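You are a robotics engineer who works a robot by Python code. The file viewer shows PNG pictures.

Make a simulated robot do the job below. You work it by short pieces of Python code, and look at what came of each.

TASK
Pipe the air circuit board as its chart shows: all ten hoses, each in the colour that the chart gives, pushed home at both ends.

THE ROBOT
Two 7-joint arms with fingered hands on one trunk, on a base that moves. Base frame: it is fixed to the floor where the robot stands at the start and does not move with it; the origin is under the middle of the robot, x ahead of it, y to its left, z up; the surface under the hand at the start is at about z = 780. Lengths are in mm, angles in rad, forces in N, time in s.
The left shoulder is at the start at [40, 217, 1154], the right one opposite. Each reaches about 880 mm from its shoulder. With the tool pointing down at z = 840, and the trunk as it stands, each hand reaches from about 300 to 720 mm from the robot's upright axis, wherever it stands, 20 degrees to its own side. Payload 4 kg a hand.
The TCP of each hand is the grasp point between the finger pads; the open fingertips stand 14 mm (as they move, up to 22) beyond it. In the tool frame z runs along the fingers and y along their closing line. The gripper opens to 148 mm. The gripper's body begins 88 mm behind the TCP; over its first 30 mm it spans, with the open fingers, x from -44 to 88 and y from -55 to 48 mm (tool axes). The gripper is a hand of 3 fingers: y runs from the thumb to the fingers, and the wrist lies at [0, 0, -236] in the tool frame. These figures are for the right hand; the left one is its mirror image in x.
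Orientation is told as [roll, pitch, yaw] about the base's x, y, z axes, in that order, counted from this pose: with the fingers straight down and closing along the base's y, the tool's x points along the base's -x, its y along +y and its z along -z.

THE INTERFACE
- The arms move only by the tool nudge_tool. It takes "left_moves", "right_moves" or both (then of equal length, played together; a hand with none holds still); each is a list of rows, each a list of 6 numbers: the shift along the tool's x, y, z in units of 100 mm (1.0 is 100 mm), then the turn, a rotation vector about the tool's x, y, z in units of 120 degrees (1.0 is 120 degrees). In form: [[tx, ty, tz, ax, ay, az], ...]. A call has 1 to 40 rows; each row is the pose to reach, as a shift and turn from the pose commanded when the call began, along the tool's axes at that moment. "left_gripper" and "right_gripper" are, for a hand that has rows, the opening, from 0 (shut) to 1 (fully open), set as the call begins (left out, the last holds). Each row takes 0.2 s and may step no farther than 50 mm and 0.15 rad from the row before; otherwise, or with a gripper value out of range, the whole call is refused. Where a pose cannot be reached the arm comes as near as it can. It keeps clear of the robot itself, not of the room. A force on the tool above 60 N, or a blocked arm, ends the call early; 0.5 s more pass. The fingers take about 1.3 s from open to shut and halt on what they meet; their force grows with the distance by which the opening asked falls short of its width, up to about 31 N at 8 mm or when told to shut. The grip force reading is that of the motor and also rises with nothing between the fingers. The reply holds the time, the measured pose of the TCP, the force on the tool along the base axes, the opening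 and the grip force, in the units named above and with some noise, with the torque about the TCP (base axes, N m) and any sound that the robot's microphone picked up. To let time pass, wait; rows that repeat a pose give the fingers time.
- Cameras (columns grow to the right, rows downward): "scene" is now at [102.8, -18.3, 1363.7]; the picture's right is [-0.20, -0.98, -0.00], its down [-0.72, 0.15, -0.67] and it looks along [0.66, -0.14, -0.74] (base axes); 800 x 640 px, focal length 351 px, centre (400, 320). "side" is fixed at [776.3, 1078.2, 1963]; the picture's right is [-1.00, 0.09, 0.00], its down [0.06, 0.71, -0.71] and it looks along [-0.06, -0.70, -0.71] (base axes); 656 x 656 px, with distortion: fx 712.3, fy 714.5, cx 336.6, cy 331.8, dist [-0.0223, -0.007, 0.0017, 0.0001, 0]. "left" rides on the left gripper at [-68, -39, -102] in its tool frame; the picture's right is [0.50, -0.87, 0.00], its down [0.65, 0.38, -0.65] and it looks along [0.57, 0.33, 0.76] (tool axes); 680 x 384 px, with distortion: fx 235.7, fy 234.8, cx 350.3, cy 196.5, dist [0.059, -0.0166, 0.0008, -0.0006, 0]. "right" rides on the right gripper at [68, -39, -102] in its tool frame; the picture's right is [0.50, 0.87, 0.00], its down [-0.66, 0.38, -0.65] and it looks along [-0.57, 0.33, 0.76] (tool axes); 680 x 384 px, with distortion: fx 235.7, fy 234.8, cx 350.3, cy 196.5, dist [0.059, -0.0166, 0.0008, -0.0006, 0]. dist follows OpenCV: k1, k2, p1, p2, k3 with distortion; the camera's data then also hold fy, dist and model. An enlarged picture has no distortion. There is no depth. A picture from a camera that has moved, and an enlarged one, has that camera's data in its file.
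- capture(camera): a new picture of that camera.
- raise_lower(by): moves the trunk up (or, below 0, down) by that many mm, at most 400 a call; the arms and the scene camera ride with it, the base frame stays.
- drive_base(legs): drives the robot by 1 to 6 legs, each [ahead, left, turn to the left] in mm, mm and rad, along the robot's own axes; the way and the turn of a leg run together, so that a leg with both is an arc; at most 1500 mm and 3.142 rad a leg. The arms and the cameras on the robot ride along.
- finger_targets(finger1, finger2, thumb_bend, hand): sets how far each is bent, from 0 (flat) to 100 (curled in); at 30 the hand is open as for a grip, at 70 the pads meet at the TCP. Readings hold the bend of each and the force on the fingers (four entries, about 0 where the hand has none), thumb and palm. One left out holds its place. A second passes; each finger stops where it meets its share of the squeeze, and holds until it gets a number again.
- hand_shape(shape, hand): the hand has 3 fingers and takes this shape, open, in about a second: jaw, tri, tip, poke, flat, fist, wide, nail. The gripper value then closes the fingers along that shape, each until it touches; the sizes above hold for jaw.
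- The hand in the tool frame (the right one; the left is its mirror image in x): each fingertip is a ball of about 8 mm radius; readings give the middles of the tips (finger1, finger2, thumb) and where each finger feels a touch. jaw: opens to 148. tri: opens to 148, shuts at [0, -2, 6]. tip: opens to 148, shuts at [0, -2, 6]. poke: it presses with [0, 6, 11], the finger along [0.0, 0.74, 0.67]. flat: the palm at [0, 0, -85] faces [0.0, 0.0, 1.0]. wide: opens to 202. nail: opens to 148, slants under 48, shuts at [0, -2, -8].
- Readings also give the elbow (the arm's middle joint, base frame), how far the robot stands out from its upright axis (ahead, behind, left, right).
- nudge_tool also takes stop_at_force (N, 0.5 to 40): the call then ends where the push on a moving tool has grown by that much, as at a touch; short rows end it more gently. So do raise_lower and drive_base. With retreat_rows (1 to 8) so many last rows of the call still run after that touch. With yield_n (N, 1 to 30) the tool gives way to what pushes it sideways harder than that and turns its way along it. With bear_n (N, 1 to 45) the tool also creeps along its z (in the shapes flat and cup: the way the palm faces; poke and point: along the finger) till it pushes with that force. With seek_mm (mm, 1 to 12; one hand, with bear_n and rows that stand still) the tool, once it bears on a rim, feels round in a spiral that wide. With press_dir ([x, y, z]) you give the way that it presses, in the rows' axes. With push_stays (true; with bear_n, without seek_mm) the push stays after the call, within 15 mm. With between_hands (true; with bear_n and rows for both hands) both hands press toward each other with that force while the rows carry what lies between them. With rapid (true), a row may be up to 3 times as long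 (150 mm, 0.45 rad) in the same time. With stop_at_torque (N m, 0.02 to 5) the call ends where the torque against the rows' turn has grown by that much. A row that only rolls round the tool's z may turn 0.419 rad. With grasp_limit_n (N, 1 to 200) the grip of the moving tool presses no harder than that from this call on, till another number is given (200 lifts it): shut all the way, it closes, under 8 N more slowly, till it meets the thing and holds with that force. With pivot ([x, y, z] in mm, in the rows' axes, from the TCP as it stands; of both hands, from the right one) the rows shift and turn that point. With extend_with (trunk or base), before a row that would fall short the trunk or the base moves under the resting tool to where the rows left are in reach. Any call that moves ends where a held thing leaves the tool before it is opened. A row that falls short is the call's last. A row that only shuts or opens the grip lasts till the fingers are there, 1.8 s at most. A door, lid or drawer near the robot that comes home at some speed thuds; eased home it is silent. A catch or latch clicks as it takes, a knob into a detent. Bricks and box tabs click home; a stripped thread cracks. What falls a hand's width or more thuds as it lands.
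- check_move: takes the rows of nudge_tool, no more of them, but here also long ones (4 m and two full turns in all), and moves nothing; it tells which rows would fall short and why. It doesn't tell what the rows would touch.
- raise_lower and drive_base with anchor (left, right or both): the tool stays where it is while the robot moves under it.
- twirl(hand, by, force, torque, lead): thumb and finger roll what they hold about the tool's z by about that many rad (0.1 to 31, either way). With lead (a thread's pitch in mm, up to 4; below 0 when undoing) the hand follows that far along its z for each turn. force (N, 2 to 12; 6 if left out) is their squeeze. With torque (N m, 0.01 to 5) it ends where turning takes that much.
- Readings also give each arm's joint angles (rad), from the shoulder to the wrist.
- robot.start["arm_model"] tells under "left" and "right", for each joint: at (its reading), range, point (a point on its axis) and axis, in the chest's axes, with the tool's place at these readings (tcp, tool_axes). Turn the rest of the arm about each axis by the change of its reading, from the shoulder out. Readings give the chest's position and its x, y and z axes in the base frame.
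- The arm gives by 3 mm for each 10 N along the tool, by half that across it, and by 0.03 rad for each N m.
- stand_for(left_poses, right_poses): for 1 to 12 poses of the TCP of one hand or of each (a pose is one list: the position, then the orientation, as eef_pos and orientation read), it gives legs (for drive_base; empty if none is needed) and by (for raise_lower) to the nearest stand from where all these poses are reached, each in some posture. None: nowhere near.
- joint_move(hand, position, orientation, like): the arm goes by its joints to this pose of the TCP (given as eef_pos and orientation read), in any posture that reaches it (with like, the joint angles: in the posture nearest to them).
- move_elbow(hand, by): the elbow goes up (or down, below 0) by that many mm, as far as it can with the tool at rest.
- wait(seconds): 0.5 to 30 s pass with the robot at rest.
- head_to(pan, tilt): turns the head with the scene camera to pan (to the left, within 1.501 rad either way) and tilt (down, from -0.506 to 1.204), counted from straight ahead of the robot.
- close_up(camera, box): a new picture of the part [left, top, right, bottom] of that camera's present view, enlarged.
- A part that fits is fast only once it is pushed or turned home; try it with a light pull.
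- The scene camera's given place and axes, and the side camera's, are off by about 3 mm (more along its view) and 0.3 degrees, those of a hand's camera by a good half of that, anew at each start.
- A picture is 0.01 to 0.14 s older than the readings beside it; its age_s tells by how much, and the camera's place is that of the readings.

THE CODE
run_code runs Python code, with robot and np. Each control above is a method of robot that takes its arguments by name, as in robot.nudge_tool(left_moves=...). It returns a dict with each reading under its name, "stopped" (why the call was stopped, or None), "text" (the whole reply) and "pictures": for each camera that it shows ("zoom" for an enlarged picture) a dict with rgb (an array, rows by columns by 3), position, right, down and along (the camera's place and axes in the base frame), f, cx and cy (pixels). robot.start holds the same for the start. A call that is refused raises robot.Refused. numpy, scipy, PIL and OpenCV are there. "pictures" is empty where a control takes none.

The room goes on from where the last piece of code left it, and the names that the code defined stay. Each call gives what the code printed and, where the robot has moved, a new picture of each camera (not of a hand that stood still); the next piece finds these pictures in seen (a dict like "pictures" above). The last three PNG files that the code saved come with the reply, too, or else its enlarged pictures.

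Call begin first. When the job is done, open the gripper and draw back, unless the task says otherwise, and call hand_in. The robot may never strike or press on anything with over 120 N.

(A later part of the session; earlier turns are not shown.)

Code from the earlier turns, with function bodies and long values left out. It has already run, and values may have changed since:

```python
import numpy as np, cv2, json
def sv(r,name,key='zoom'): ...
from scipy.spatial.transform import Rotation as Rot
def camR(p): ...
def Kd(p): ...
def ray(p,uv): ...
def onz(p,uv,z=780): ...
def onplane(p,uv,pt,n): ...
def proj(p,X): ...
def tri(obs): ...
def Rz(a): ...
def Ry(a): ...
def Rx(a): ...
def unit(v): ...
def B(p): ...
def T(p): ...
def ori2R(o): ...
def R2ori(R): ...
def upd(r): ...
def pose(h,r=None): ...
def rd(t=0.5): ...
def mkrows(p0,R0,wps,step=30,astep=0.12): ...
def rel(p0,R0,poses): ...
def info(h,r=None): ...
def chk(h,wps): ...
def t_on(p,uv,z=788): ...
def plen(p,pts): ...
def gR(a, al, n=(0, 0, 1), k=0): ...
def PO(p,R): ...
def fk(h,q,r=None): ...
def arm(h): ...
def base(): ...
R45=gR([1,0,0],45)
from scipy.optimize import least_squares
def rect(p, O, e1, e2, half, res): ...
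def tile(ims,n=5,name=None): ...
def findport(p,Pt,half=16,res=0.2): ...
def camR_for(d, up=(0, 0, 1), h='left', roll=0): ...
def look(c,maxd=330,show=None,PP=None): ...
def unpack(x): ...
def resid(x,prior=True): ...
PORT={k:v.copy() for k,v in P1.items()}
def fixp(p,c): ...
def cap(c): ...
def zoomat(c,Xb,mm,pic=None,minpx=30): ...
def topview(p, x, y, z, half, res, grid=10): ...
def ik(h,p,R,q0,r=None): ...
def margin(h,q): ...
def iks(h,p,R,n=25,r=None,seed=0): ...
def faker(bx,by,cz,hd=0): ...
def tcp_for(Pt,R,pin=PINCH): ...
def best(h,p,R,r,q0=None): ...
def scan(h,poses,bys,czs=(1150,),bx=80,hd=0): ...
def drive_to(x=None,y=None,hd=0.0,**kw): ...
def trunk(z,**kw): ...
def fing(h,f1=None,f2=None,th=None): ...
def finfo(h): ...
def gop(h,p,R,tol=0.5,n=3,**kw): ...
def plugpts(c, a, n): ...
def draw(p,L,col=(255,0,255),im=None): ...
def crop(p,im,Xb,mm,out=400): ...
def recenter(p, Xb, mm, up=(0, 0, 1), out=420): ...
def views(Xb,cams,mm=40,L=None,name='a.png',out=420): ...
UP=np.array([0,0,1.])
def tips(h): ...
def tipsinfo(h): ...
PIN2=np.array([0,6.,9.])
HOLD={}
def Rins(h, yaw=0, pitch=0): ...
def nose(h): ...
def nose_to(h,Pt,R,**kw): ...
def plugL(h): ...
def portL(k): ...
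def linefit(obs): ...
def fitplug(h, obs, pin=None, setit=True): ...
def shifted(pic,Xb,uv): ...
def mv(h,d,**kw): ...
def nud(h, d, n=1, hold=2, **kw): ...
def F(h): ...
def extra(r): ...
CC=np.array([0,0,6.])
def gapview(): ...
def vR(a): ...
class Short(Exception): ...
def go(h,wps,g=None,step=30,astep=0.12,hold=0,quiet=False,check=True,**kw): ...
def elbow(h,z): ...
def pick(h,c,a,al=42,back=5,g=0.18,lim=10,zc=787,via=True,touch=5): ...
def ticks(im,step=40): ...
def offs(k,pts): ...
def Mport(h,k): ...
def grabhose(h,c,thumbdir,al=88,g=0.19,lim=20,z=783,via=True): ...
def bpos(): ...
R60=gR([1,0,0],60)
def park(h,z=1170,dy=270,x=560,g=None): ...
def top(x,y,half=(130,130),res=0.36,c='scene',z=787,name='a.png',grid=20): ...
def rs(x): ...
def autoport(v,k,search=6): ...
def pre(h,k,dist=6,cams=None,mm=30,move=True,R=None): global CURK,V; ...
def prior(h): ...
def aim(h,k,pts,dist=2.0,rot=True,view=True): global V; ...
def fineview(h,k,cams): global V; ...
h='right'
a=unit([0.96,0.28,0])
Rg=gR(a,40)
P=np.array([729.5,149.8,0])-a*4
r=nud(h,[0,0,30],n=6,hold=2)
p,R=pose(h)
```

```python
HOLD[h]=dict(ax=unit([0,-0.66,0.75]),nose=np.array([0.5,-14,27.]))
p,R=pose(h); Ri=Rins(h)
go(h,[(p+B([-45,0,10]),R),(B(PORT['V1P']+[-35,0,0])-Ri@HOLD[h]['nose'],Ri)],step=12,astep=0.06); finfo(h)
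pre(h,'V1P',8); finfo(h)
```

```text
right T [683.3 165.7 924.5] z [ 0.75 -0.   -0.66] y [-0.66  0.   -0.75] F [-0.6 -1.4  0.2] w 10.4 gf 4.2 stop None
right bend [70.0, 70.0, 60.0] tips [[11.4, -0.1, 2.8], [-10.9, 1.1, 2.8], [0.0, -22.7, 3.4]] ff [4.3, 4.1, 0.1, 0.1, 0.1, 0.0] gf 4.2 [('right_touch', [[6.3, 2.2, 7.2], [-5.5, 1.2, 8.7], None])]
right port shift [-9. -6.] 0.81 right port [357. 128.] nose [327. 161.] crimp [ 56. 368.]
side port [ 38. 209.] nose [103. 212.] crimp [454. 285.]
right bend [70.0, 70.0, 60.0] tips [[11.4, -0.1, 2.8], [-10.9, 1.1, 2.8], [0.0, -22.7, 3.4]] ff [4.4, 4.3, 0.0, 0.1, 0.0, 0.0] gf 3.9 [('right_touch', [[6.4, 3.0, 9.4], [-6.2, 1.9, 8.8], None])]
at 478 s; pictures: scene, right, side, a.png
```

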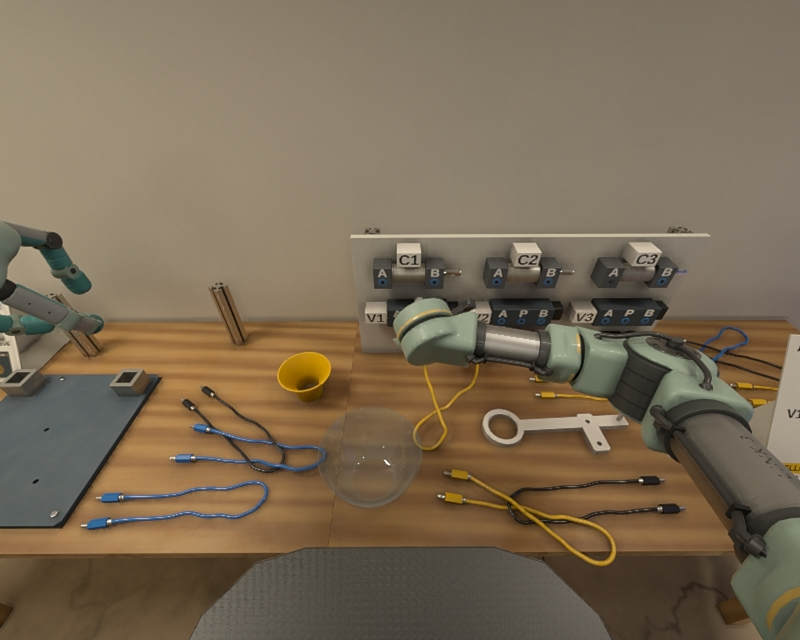

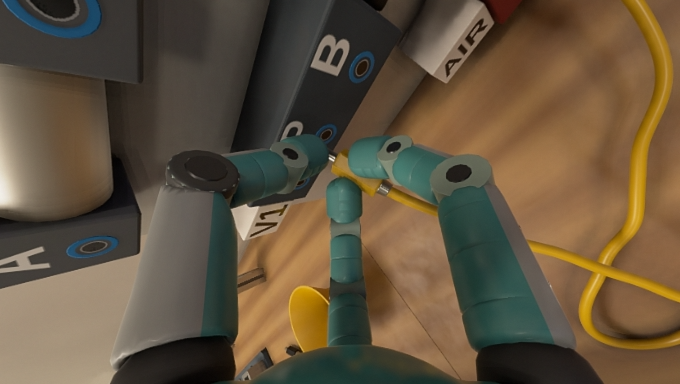

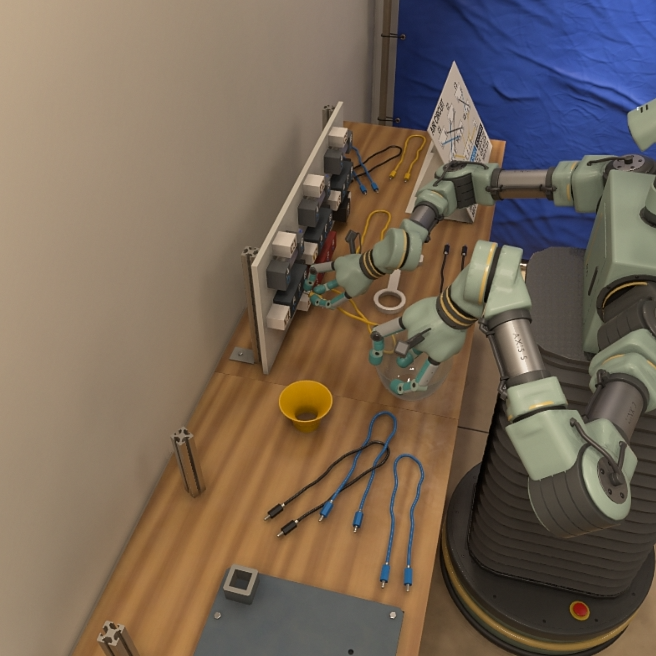

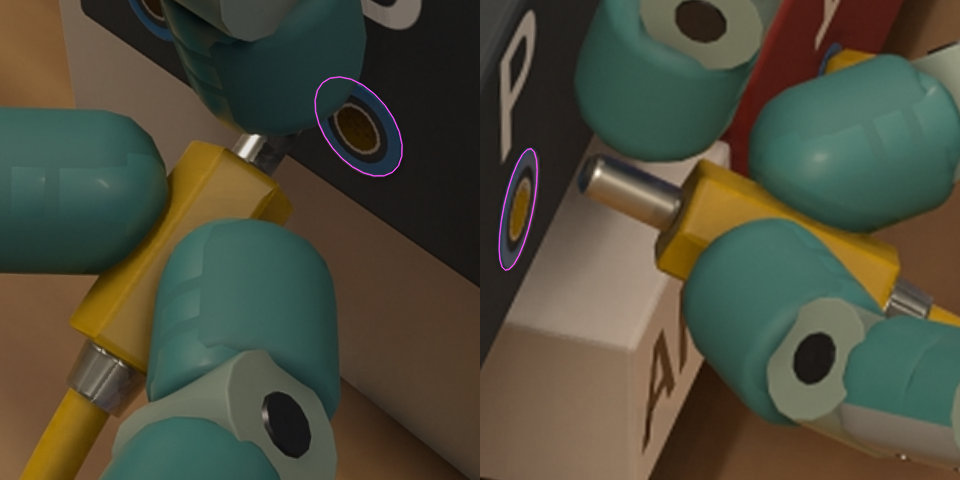

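```python
r=nud(h,[-5,0,0],n=1,hold=0)
for b in (63,65,66):
    fing(h,th=b); finfo(h)
rd(1.5); pre(h,'V1P',move=False)
```

```text
right bend [70.0, 70.0, 64.0] tips [[11.4, -0.1, 2.8], [-10.9, 1.1, 2.8], [-0.3, -21.6, 6.9]] ff [4.3, 4.3, 0.0, 0.1, 0.1, 0.0] gf 3.9 [('right_touch', [[6.2, 1.8, 8.6], [-6.0, 1.7, 9.0], None])]
right bend [70.0, 70.0, 64.0] tips [[11.4, -0.1, 2.8], [-10.9, 1.1, 2.8], [0.2, -16.8, 5.8]] ff [4.1, 4.3, 0.0, 0.1, 0.8, 0.0] gf 4.8 [('right_touch', [[5.8, 2.7, 8.3], [-5.6, 2.0, 9.0], [0.1, -11.3, 9.1]])]
right bend [70.0, 70.0, 65.0] tips [[11.4, 0.6, 4.4], [-10.9, 1.1, 2.8], [-0.6, -18.0, 5.9]] ff [4.1, 4.1, 0.0, 0.0, 0.1, 0.1] gf 4.4 [('right_touch', [[6.6, 2.4, 9.5], [-6.7, 2.7, 9.0], None])]
right port shift [2. 9.] 0.88 right port [397. 126.] nose [340. 178.] crimp [ 63. 378.]
side port [ -1. 201.] nose [103. 212.] crimp [455. 284.]
at 484 s; pictures: scene, right, side, a.png
```

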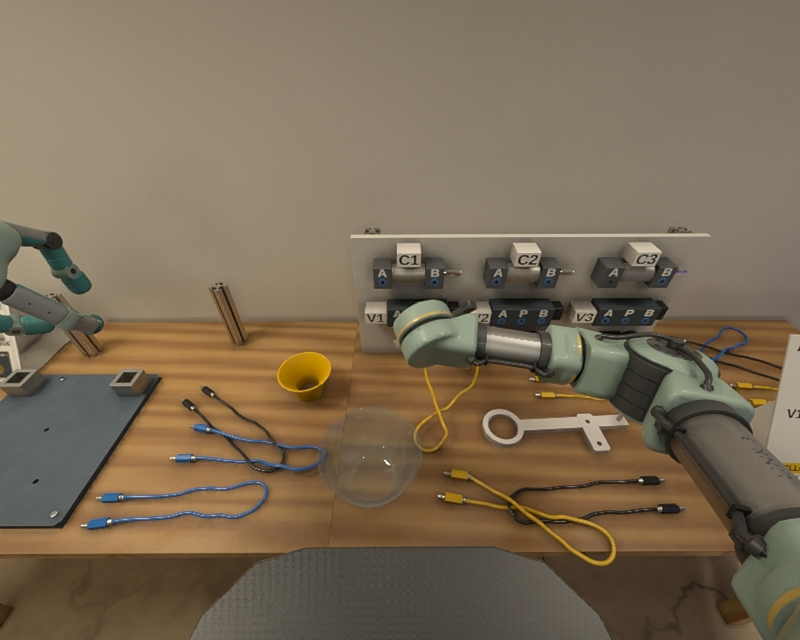

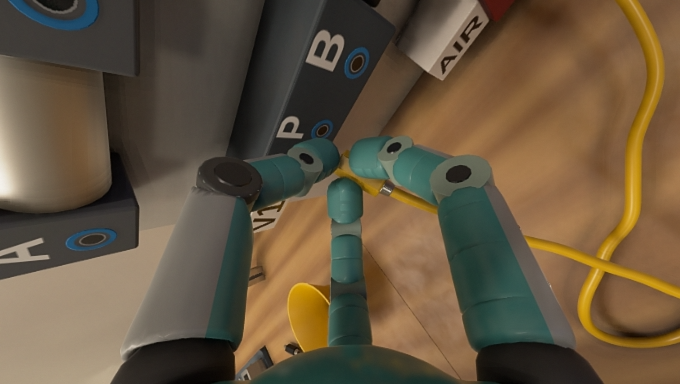

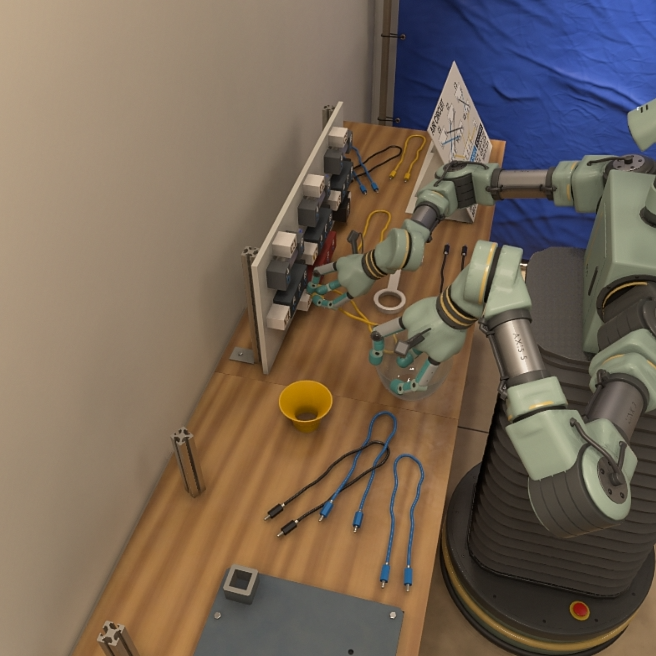

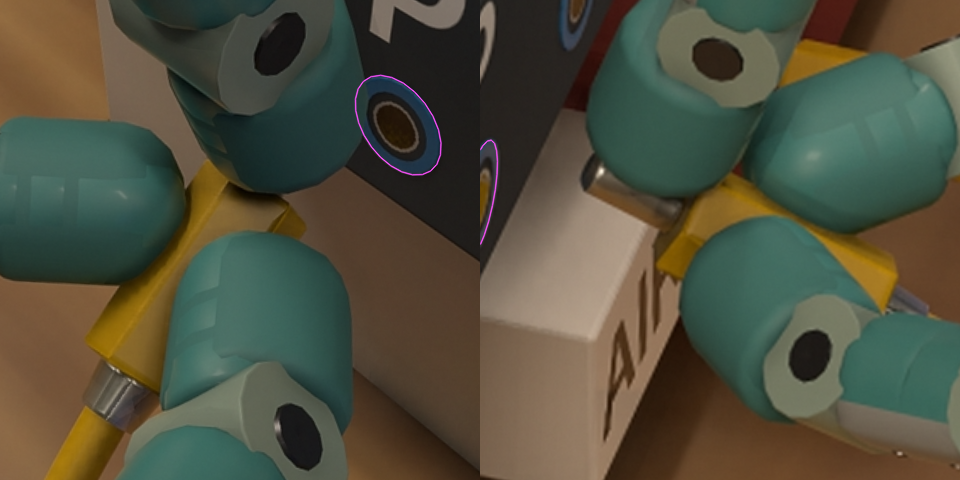

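```python
p,R=pose(h)
go(h,[(tcp_for([700,150,900],R),R),(tcp_for([705,125,815],R),R)],step=12)
r=go(h,[(tcp_for([705,125,788],R),R)],step=2,stop_at_force=2.5,quiet=True)
r=nud(h,[0,0,0],hold=4,right_gripper=0.2)
r=nud(h,[-25,0,40],n=3,hold=0); park('right')
_=top(620,90)
```

```text
right T [707.  125.4 823.8] z [ 0.75  0.   -0.66] y [-0.66  0.   -0.75] F [ 0.8  0.2 -0.2] w 5.5 gf 5.1 stop None
  low elbow [ 422. -133. 1027.]
  low elbow [ 418. -127. 1013.]
at 497 s; pictures: scene, right, side, a.png
```

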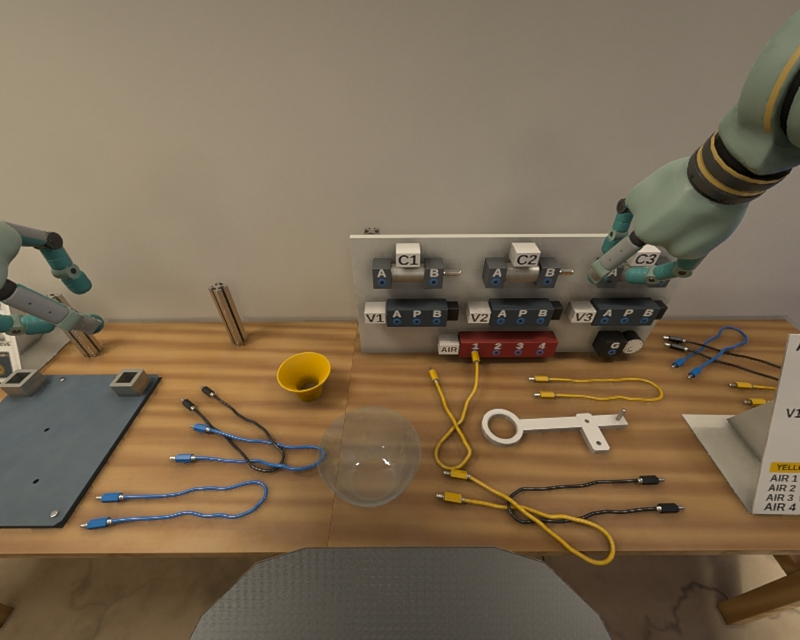

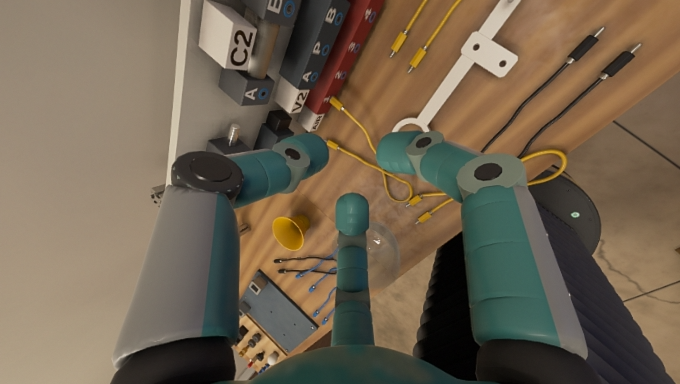

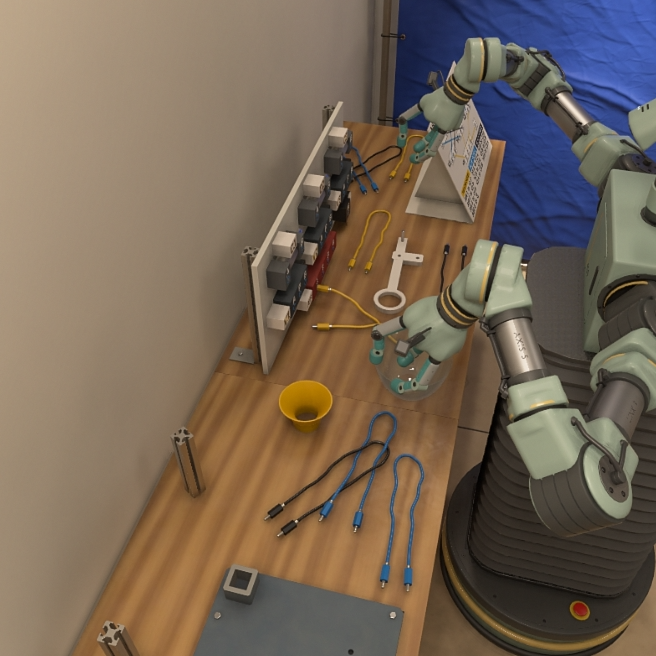

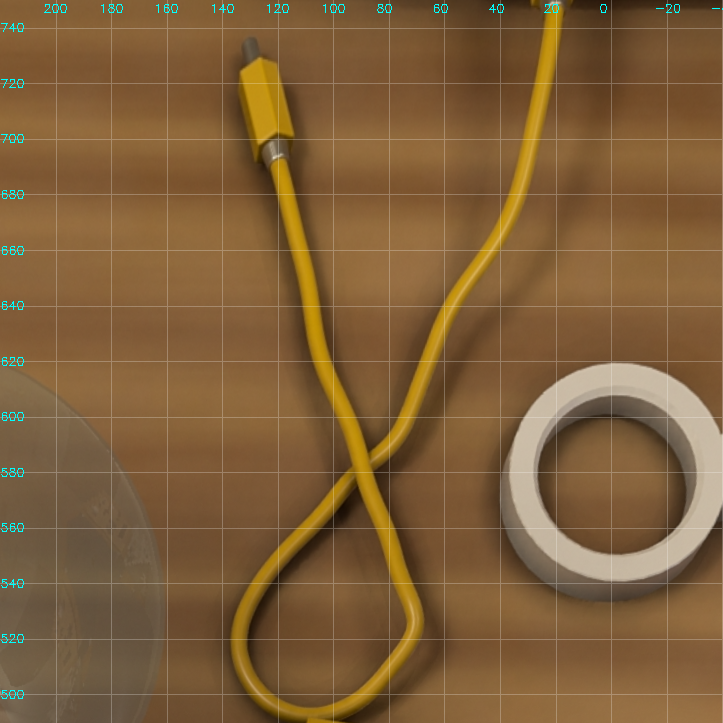

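```python
def az(d): d=np.radians(d); return np.array([np.cos(d),np.sin(d),0.])
def RA(e,side,tilt=0):
    # holder orientation: hose end toward azimuth e (deg); thumb on side +1 (left of e) or -1; tool tipped toward the end by tilt
    R=gR(az(e+90*side),90); return Rot.from_rotvec(B(az(e-90))*np.radians(tilt)).as_matrix()@R
def RB(e,al=20):
    # taker: plug hangs straight down, thumb toward azimuth e
    return gR([0,0,-1],al,n=az(e))
def grabhose(h,c,e,side,tilt=0,g=0.19,lim=20,z=783,via=True,lift=25):
    R=RA(e,side,tilt); P=np.array([c[0],c[1],0.])
    if via: go(h,[(tcp_for(P+[0,0,z+130],R,CC),R),(tcp_for(P+[0,0,z+32],R,CC),R)],g=g,quiet=True)
    gop(h,tcp_for(P+[0,0,z+22],R,CC),R,g=g,tol=1.0,n=2)
    r=go(h,[(tcp_for(P+[0,0,z-4],R,CC),R)],step=1.5,stop_at_force=5,quiet=True)
    t=np.array(tips(h)); print('down: tips z',t[:,2].round(1).tolist(),'F',F(h).round(1))
    r=nud(h,[0,0,0],hold=8,**{h+'_gripper':0.0},grasp_limit_n=lim,bear_n=4)
    r=nud(h,[0,0,lift],n=5,hold=1); print('tips',r[h+'_fingertips'],'w',r[h+'_gripper_width'],r['stopped'])
go('left',[(B([560,300,1080]),RA(22,1))],g=0.19,quiet=True)
go('left',[(B([610,120,950]),RA(22,1))],quiet=True); arm('left')
grabhose('left',(622,104),22,1)
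go('left',[(B([600,125,910]),RA(10,1,10)),(B([580,190,1010]),RA(-60,1,30))],step=15,astep=0.08); arm('left')
Pp=np.array([580,190,0])+az(-60)*70+[0,0,995]
go('right',[(tcp_for(Pp+az(-60)*90+[0,0,60],RB(-60),CC),RB(-60))],g=0.4); arm('right'); rd(1)
V=views(B(Pp),['right','scene','side','left'],60,out=400)
```

```text
left q [1.791, -0.08, -1.953, 1.166, 2.395, -1.55, 0.422] elbow [ 471.  360. 1251.] wrist [ 606.  124. 1188.]
down: tips z [789.7, 789.0, 788.8] F [0.3 0.2 0.8]
tips [[-3.4, 4.5, 5.1], [4.9, 4.2, 5.3], [0.9, -5.7, 5.9]] w 0.0 None
left T [ 579.7  193.5 1007.9] z [ 0.25 -0.44 -0.86] y [-0.86 -0.51  0.  ] F [ 0.3 -0.2 -0.1] w 0.0 gf 19.8 stop None
left q [1.742, 0.499, -1.712, 1.941, 1.768, -1.145, -0.792] elbow [ 446.  567. 1240.] wrist [ 515.  298. 1214.]
right T [ 661.6   51.5 1060.8] z [-0.17  0.29 -0.94] y [-0.47  0.81  0.34] F [-0.7  0.4 -0.4] w 59.5 gf 0.1 stop None
right q [1.719, 0.447, -1.522, 1.04, 2.69, -2.096, -0.731] elbow [ 454. -146. 1239.] wrist [ 697.  -16. 1285.]
at 525 s; pictures: scene, right, left, side, a.png
```

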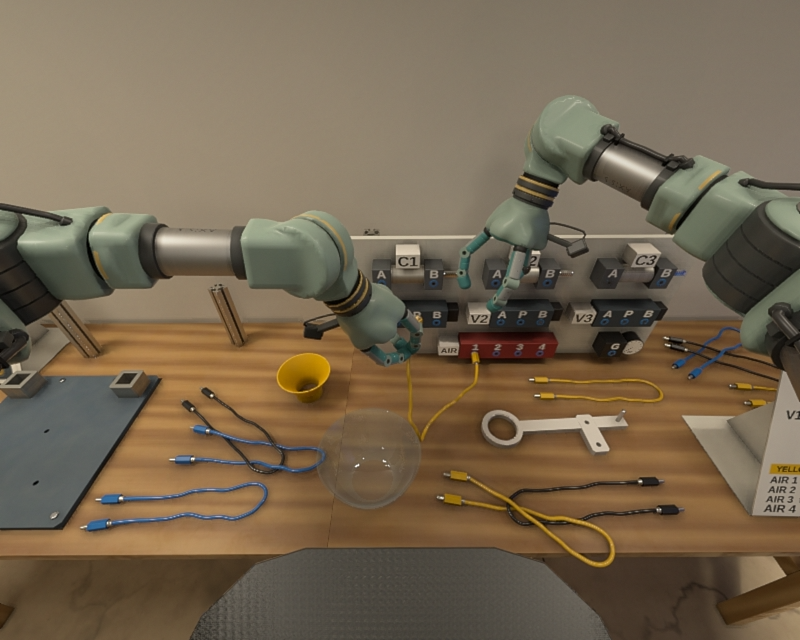

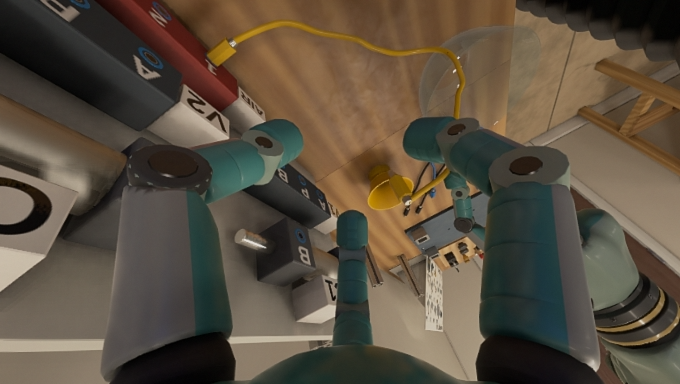

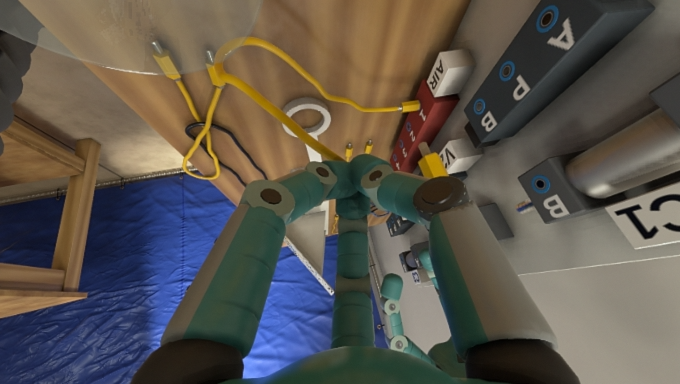

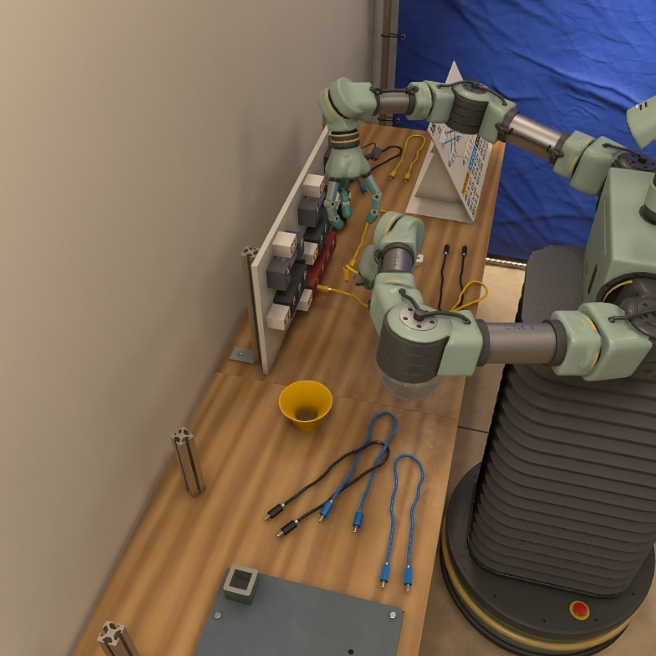

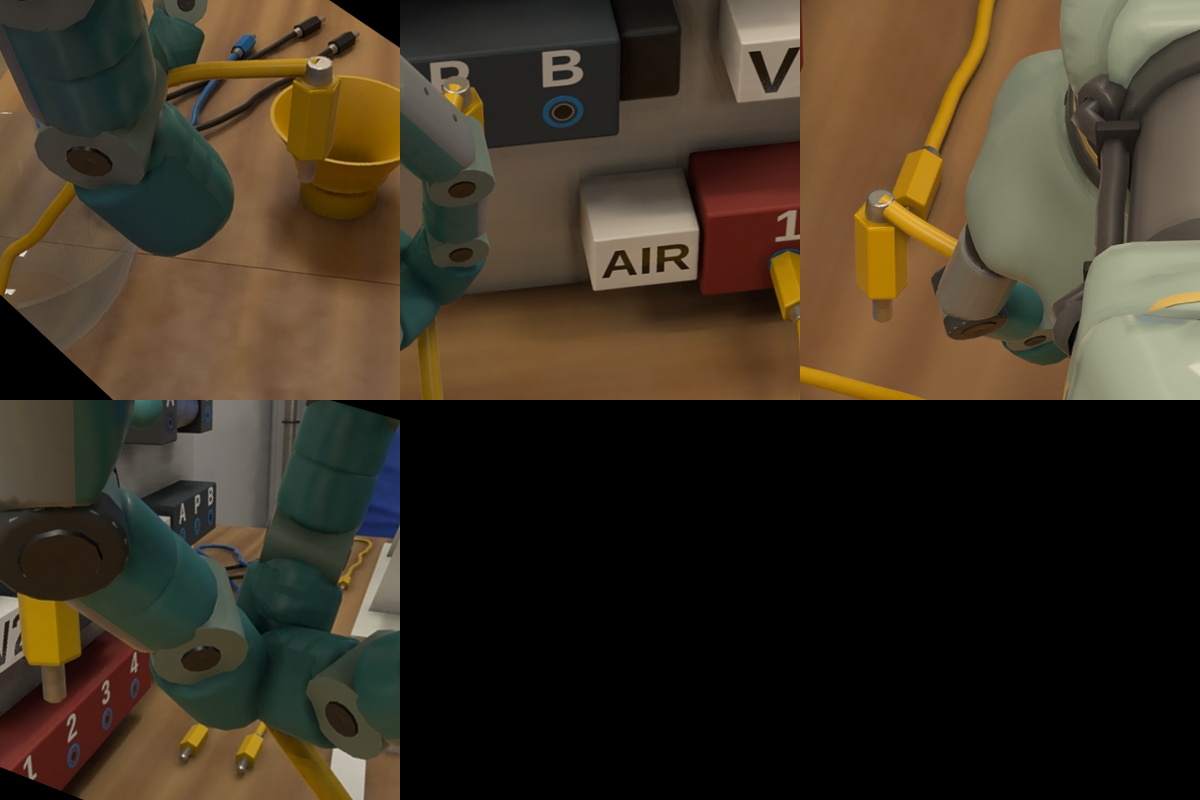

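```python
X,e=tri([(V['right'],(320,64)),(V['scene'],(55,88)),(V['side'],(80,197))]); print('crimp',T(X),e)
X2,e=tri([(V['right'],(307,175)),(V['left'],(54,298)),(V['side'],(82,316))]); print('nose',T(X2),e)
p,R=pose('left'); loc=R.T@(X-p); print(loc)
go('right',[(tcp_for([640,-10,1070],RB(-60),CC),RB(-60))],quiet=True)
go('left',[(B([555,200,1010]),Rz(-0.6)@R)],step=12,astep=0.06); rd(1.5)
p,R=pose('left'); Pp=T(p+R@loc)-[0,0,20]; print(Pp)
go('right',[(tcp_for(Pp+az(-55)*70+[0,0,40],RB(-55),CC),RB(-55))],quiet=True); rd(1)
V=views(B(Pp),['right','scene','side'],50,out=400)
```

```text
crimp [ 644.21  168.27 1021.75] [2.1, 1.6, 1.6]
nose [644.31 168.57 977.29] [2.1, 0.7, 1.4]
[ 54.1  -42.65  15.95]
left T [ 554.4  198.4 1009.4] z [-0.04 -0.5  -0.86] y [-1.    0.07  0.  ] F [-0.1 -0.1  0. ] w 0.0 gf 20.3 stop None
[ 593.14  140.68 1002.57]
at 533 s; pictures: scene, right, left, side, a.png
```

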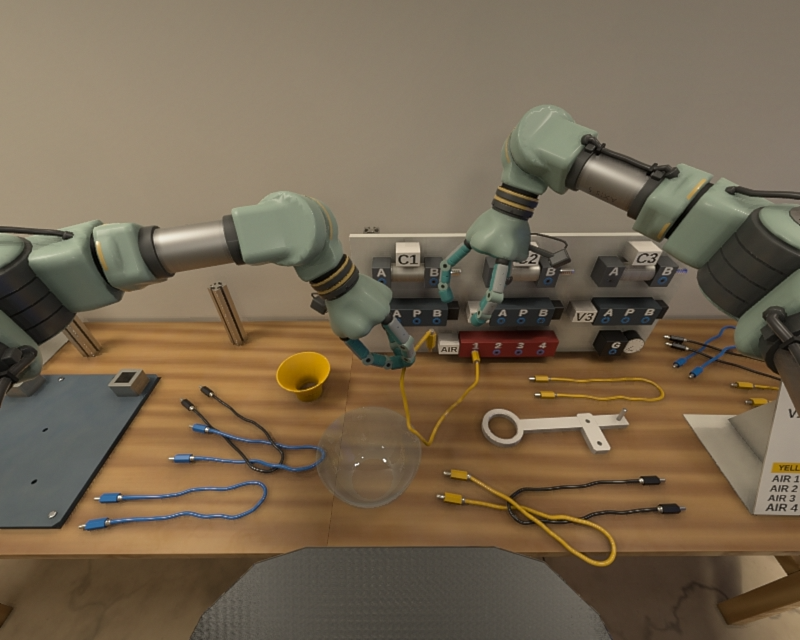

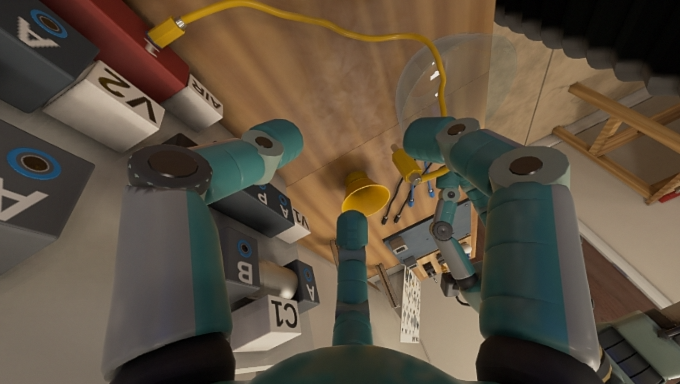

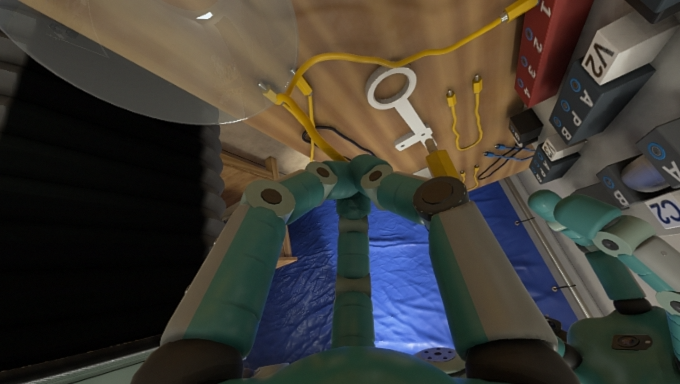

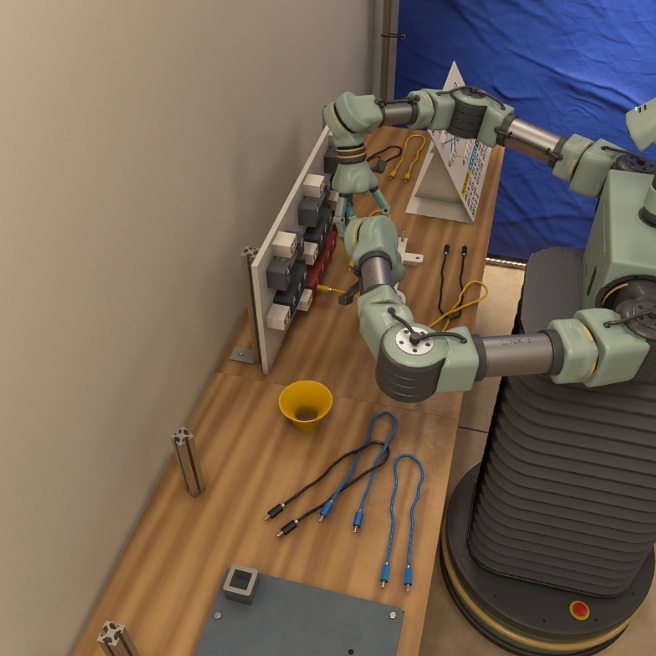

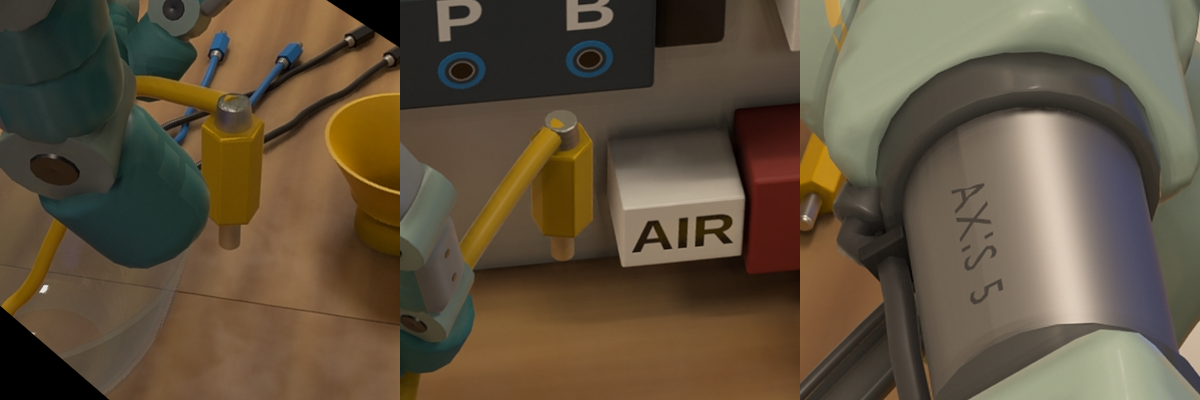

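```python
def locate(pts):
    # pts: {cam:[(uv,s),...]}, s = distance below the ferrule top on a hanging plug
    def f(x):
        out=[]
        for c,ps in pts.items():
            for uv,s in ps:
                o,v=ray(V[c],uv); out+=list(np.cross(x-UP*s-o,v))
        return out
    s=least_squares(f,V[list(pts)[0]]['position']+V[list(pts)[0]]['along']*200); print('ferrule top',T(s.x),'res',np.abs(s.fun).max().round(1)); return T(s.x)
def chuck(hb,ha,X,e=None,al=20,depth=15,lim=22):
    A=T(pose(ha)[0]); d=X-A
    if e is None: e=np.degrees(np.arctan2(d[1],d[0]))
    print('hose azimuth',round(e),'dist',np.linalg.norm(d[:2]).round(),'dz',d[2].round())
    R=RB(e,al); C=X-[0,0,depth]
    go(hb,[(tcp_for(C+az(e)*45+[0,0,12],R,CC),R)],g=0.33,quiet=True)
    go(hb,[(tcp_for(C,R,CC),R)],step=10,quiet=True); gop(hb,tcp_for(C,R,CC),R,tol=0.8,n=1)
    r=nud(hb,[0,0,0],hold=9,**{hb+'_gripper':0.0},grasp_limit_n=lim); finfo(hb)
    ff=r[hb+'_finger forces']
    if min(ff[0],ff[1],ff[4])<4: raise Short('not a three-finger hold')
    ax=R.T@(-UP); HOLD[hb]=dict(ax=ax,nose=CC+ax*(46-depth))
def letgo(ha,back=70):
    p,R=pose(ha); r=nud(ha,[0,0,0],hold=4,**{ha+'_gripper':0.25}); go(ha,[(p-R[:,2]*back,R)],quiet=True)
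X=locate(dict(right=[((233,103),0),((230,243),45.5)],scene=[((161,122),0),((163,255),45.5)]))
chuck('right','left',X)
letgo('left'); finfo('right')
p,R=pose('right'); V=views(p+R@CC-UP*8,['right','scene','left'],35,plugL('right')[-3:],out=400)
```

```text
ferrule top [ 598.9   150.04 1025.36] res 1.0
hose azimuth -47 dist 66.0 dz 16.0
right bend [68.0, 67.0, 69.0] tips [[9.7, 5.2, 6.2], [-12.4, 6.9, 4.3], [-0.4, -8.9, 4.8]] ff [19.9, 20.2, 0.0, 0.0, 19.7, 0.0] gf 21.7 [('right_touch', [[6.0, 3.5, 4.9], [-7.9, 4.7, 4.8], [-0.5, -3.0, 6.1]])]
right bend [68.0, 67.0, 69.0] tips [[9.7, 5.2, 6.2], [-12.4, 6.9, 4.3], [-0.4, -8.9, 4.8]] ff [19.9, 20.3, 0.1, 0.1, 20.7, 0.0] gf 21.8 [('right_touch', [[5.7, 3.2, 5.2], [-8.0, 5.1, 4.8], [0.6, -3.1, 6.1]])]
at 544 s; pictures: scene, right, left, side, a.png
```

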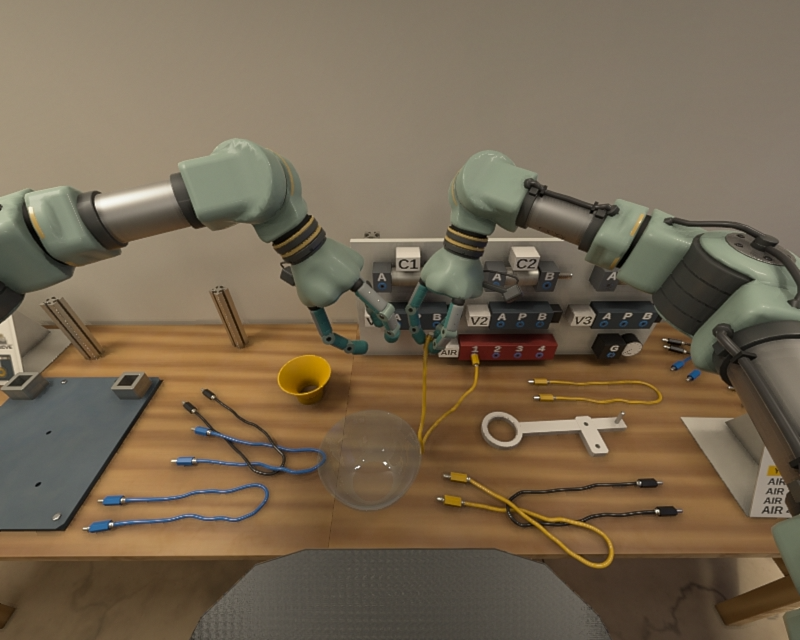

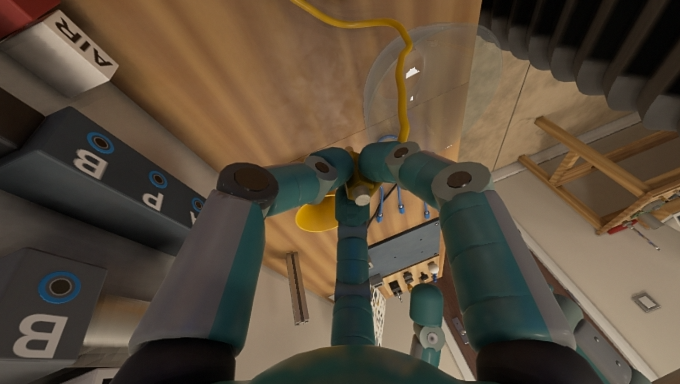

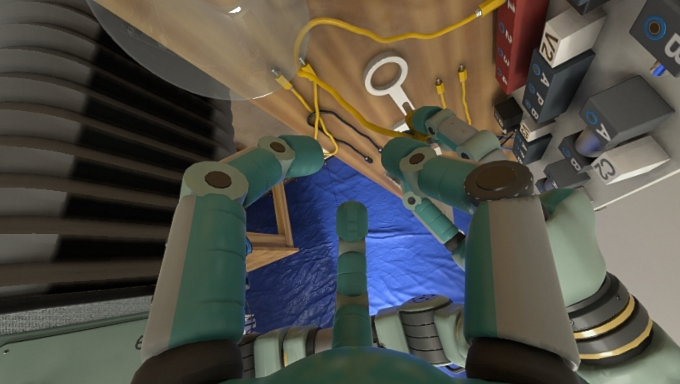

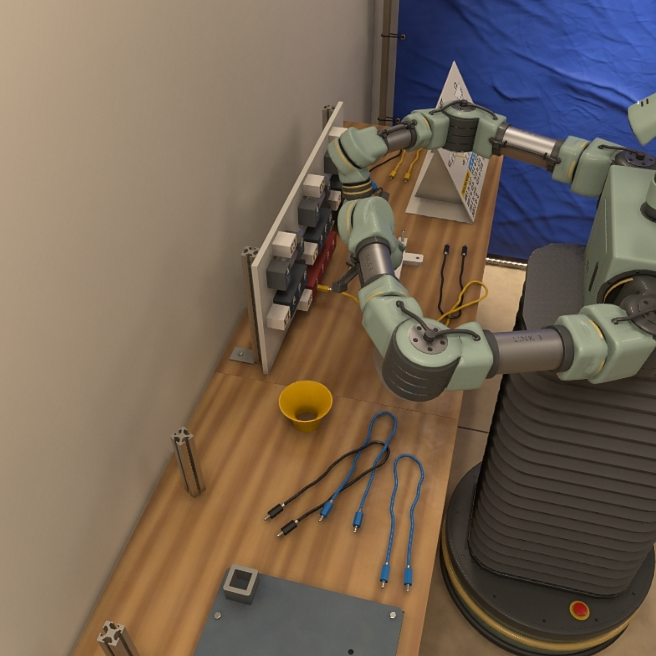

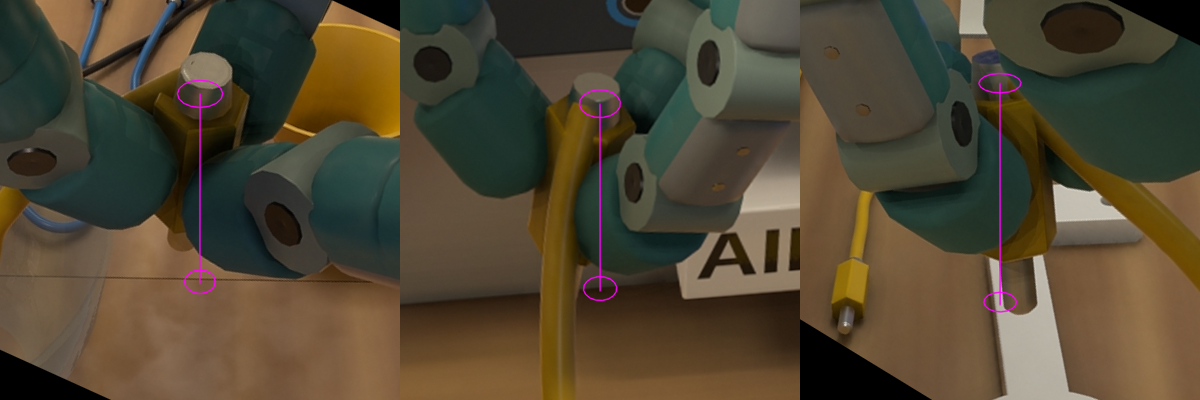

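```python
fitplug('right',[(V['right'],(205,72),46),(V['right'],(181,238),0.4),(V['scene'],(197,87),46),(V['left'],(221,305),0.4),(V['left'],(186,60),46)])
print('alpha',np.degrees(np.arccos(HOLD['right']['ax'][2])))
go('left',[(B([540,400,1120]),gR([0.5,-0.8,0],60))],quiet=True); rd(5)
p,R=pose('right'); V=views(p+R@CC-UP*8,['right','scene','side'],35,plugL('right')[-3:],out=400)
Ri=Rins('right'); print(T(Ri[:,2]))
scan('right',[(B(PORT['V1P']-[5,0,0])-Ri@HOLD['right']['nose'],Ri)],[200,280],(1180,1120))
```

```text
nose [-2.15 -1.52 33.4 ] ax [-0.02 -0.16  0.99] world [595.34 156.5  982.79] [-0.11  0.15 -0.98] res 0.93
alpha 9.249456870948586
[ 0.99 -0.03 -0.16]
right 200 1180 ok  m0.59 j3 q7 -0.5 el[ 464  -84 1076]
right 200 1120 ok  m0.56 j3 q7 -0.5 el[ 476  -86 1074]
right 280 1180 ok  m0.60 j3 q7 -0.6 el[ 439  -81 1078]
right 280 1120 ok  m0.52 j4 q7 -0.6 el[ 451  -85 1073]
at 552 s; pictures: scene, left, side, a.png
```

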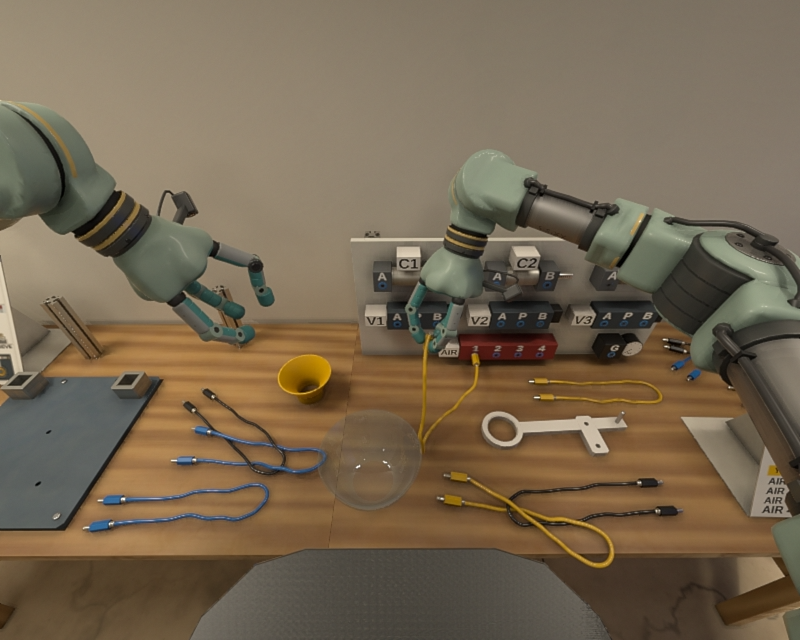

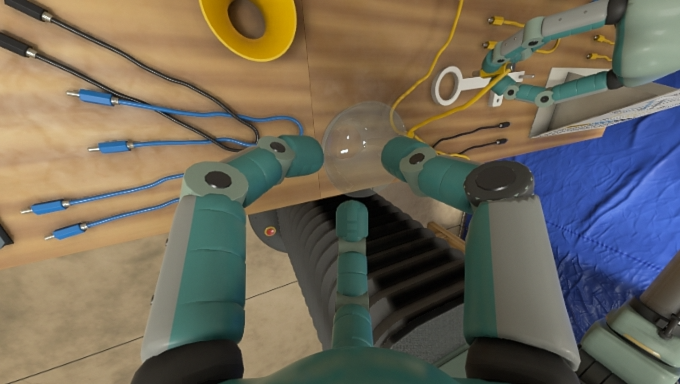

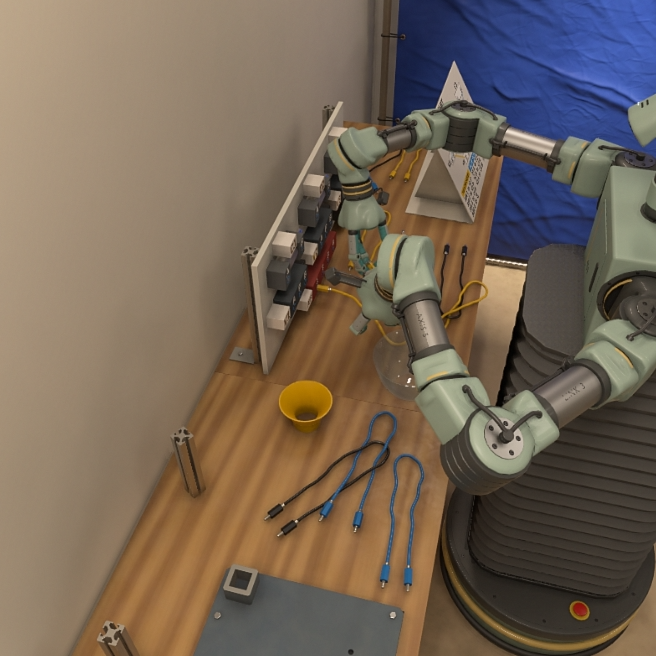

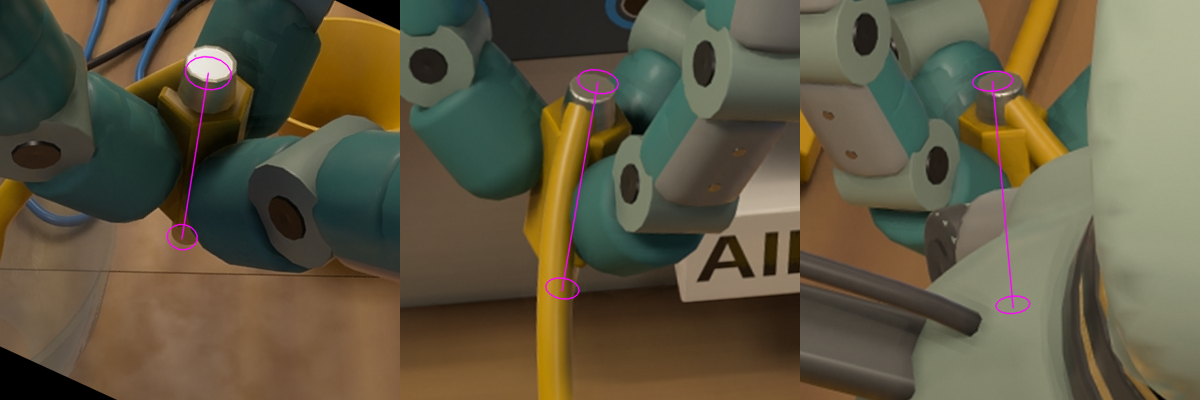

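```python
go('left',[(B([480,480,1170]),R60)],quiet=True)
def at_nose(h,Pt,R): return (B(Pt)-R@HOLD[h]['nose'],R)
Rm=gR([0.7,0,-0.7],9)
go('right',[at_nose('right',[640,140,985],Rm),at_nose('right',[700,160,985],Ri),at_nose('right',PORT['V1P']-[35,0,0],Ri)],step=20,astep=0.08); arm('right'); finfo('right')
pre('right','V1P',6,cams=['right','side','left']); arm('right')
```

```text
right T [678.9 162.2 919.6] z [ 0.99 -0.03 -0.16] y [-0.16  0.01 -0.99] F [-0.1 -0.3  0.1] w 8.6 gf 22.5 stop None
right q [1.222, 0.286, -1.925, 1.841, 0.41, -2.039, -0.541] elbow [ 447.  -91. 1060.] wrist [442. 170. 959.]
right bend [68.0, 67.0, 69.0] tips [[9.7, 5.2, 6.2], [-12.4, 6.9, 4.3], [-0.4, -8.9, 4.8]] ff [20.1, 20.2, 0.1, 0.0, 20.2, 0.0] gf 22.5 [('right_touch', [[6.5, 4.0, 5.6], [-7.5, 5.2, 4.6], [-0.4, -3.0, 5.3]])]
right port shift [-6. 14.] 0.7 right port [317. 197.] nose [298. 207.] crimp [102. 351.]
side port [ 68. 201.] nose [103. 211.] crimp [454. 286.]
left port shift [-16. -17.] 0.25 left port [ 95. 176.] nose [123. 191.] crimp [428. 320.]
right q [1.271, 0.267, -1.95, 1.74, 0.393, -1.911, -0.572] elbow [ 454.  -84. 1075.] wrist [473. 170. 961.]
at 563 s; pictures: scene, right, left, side, a.png
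```

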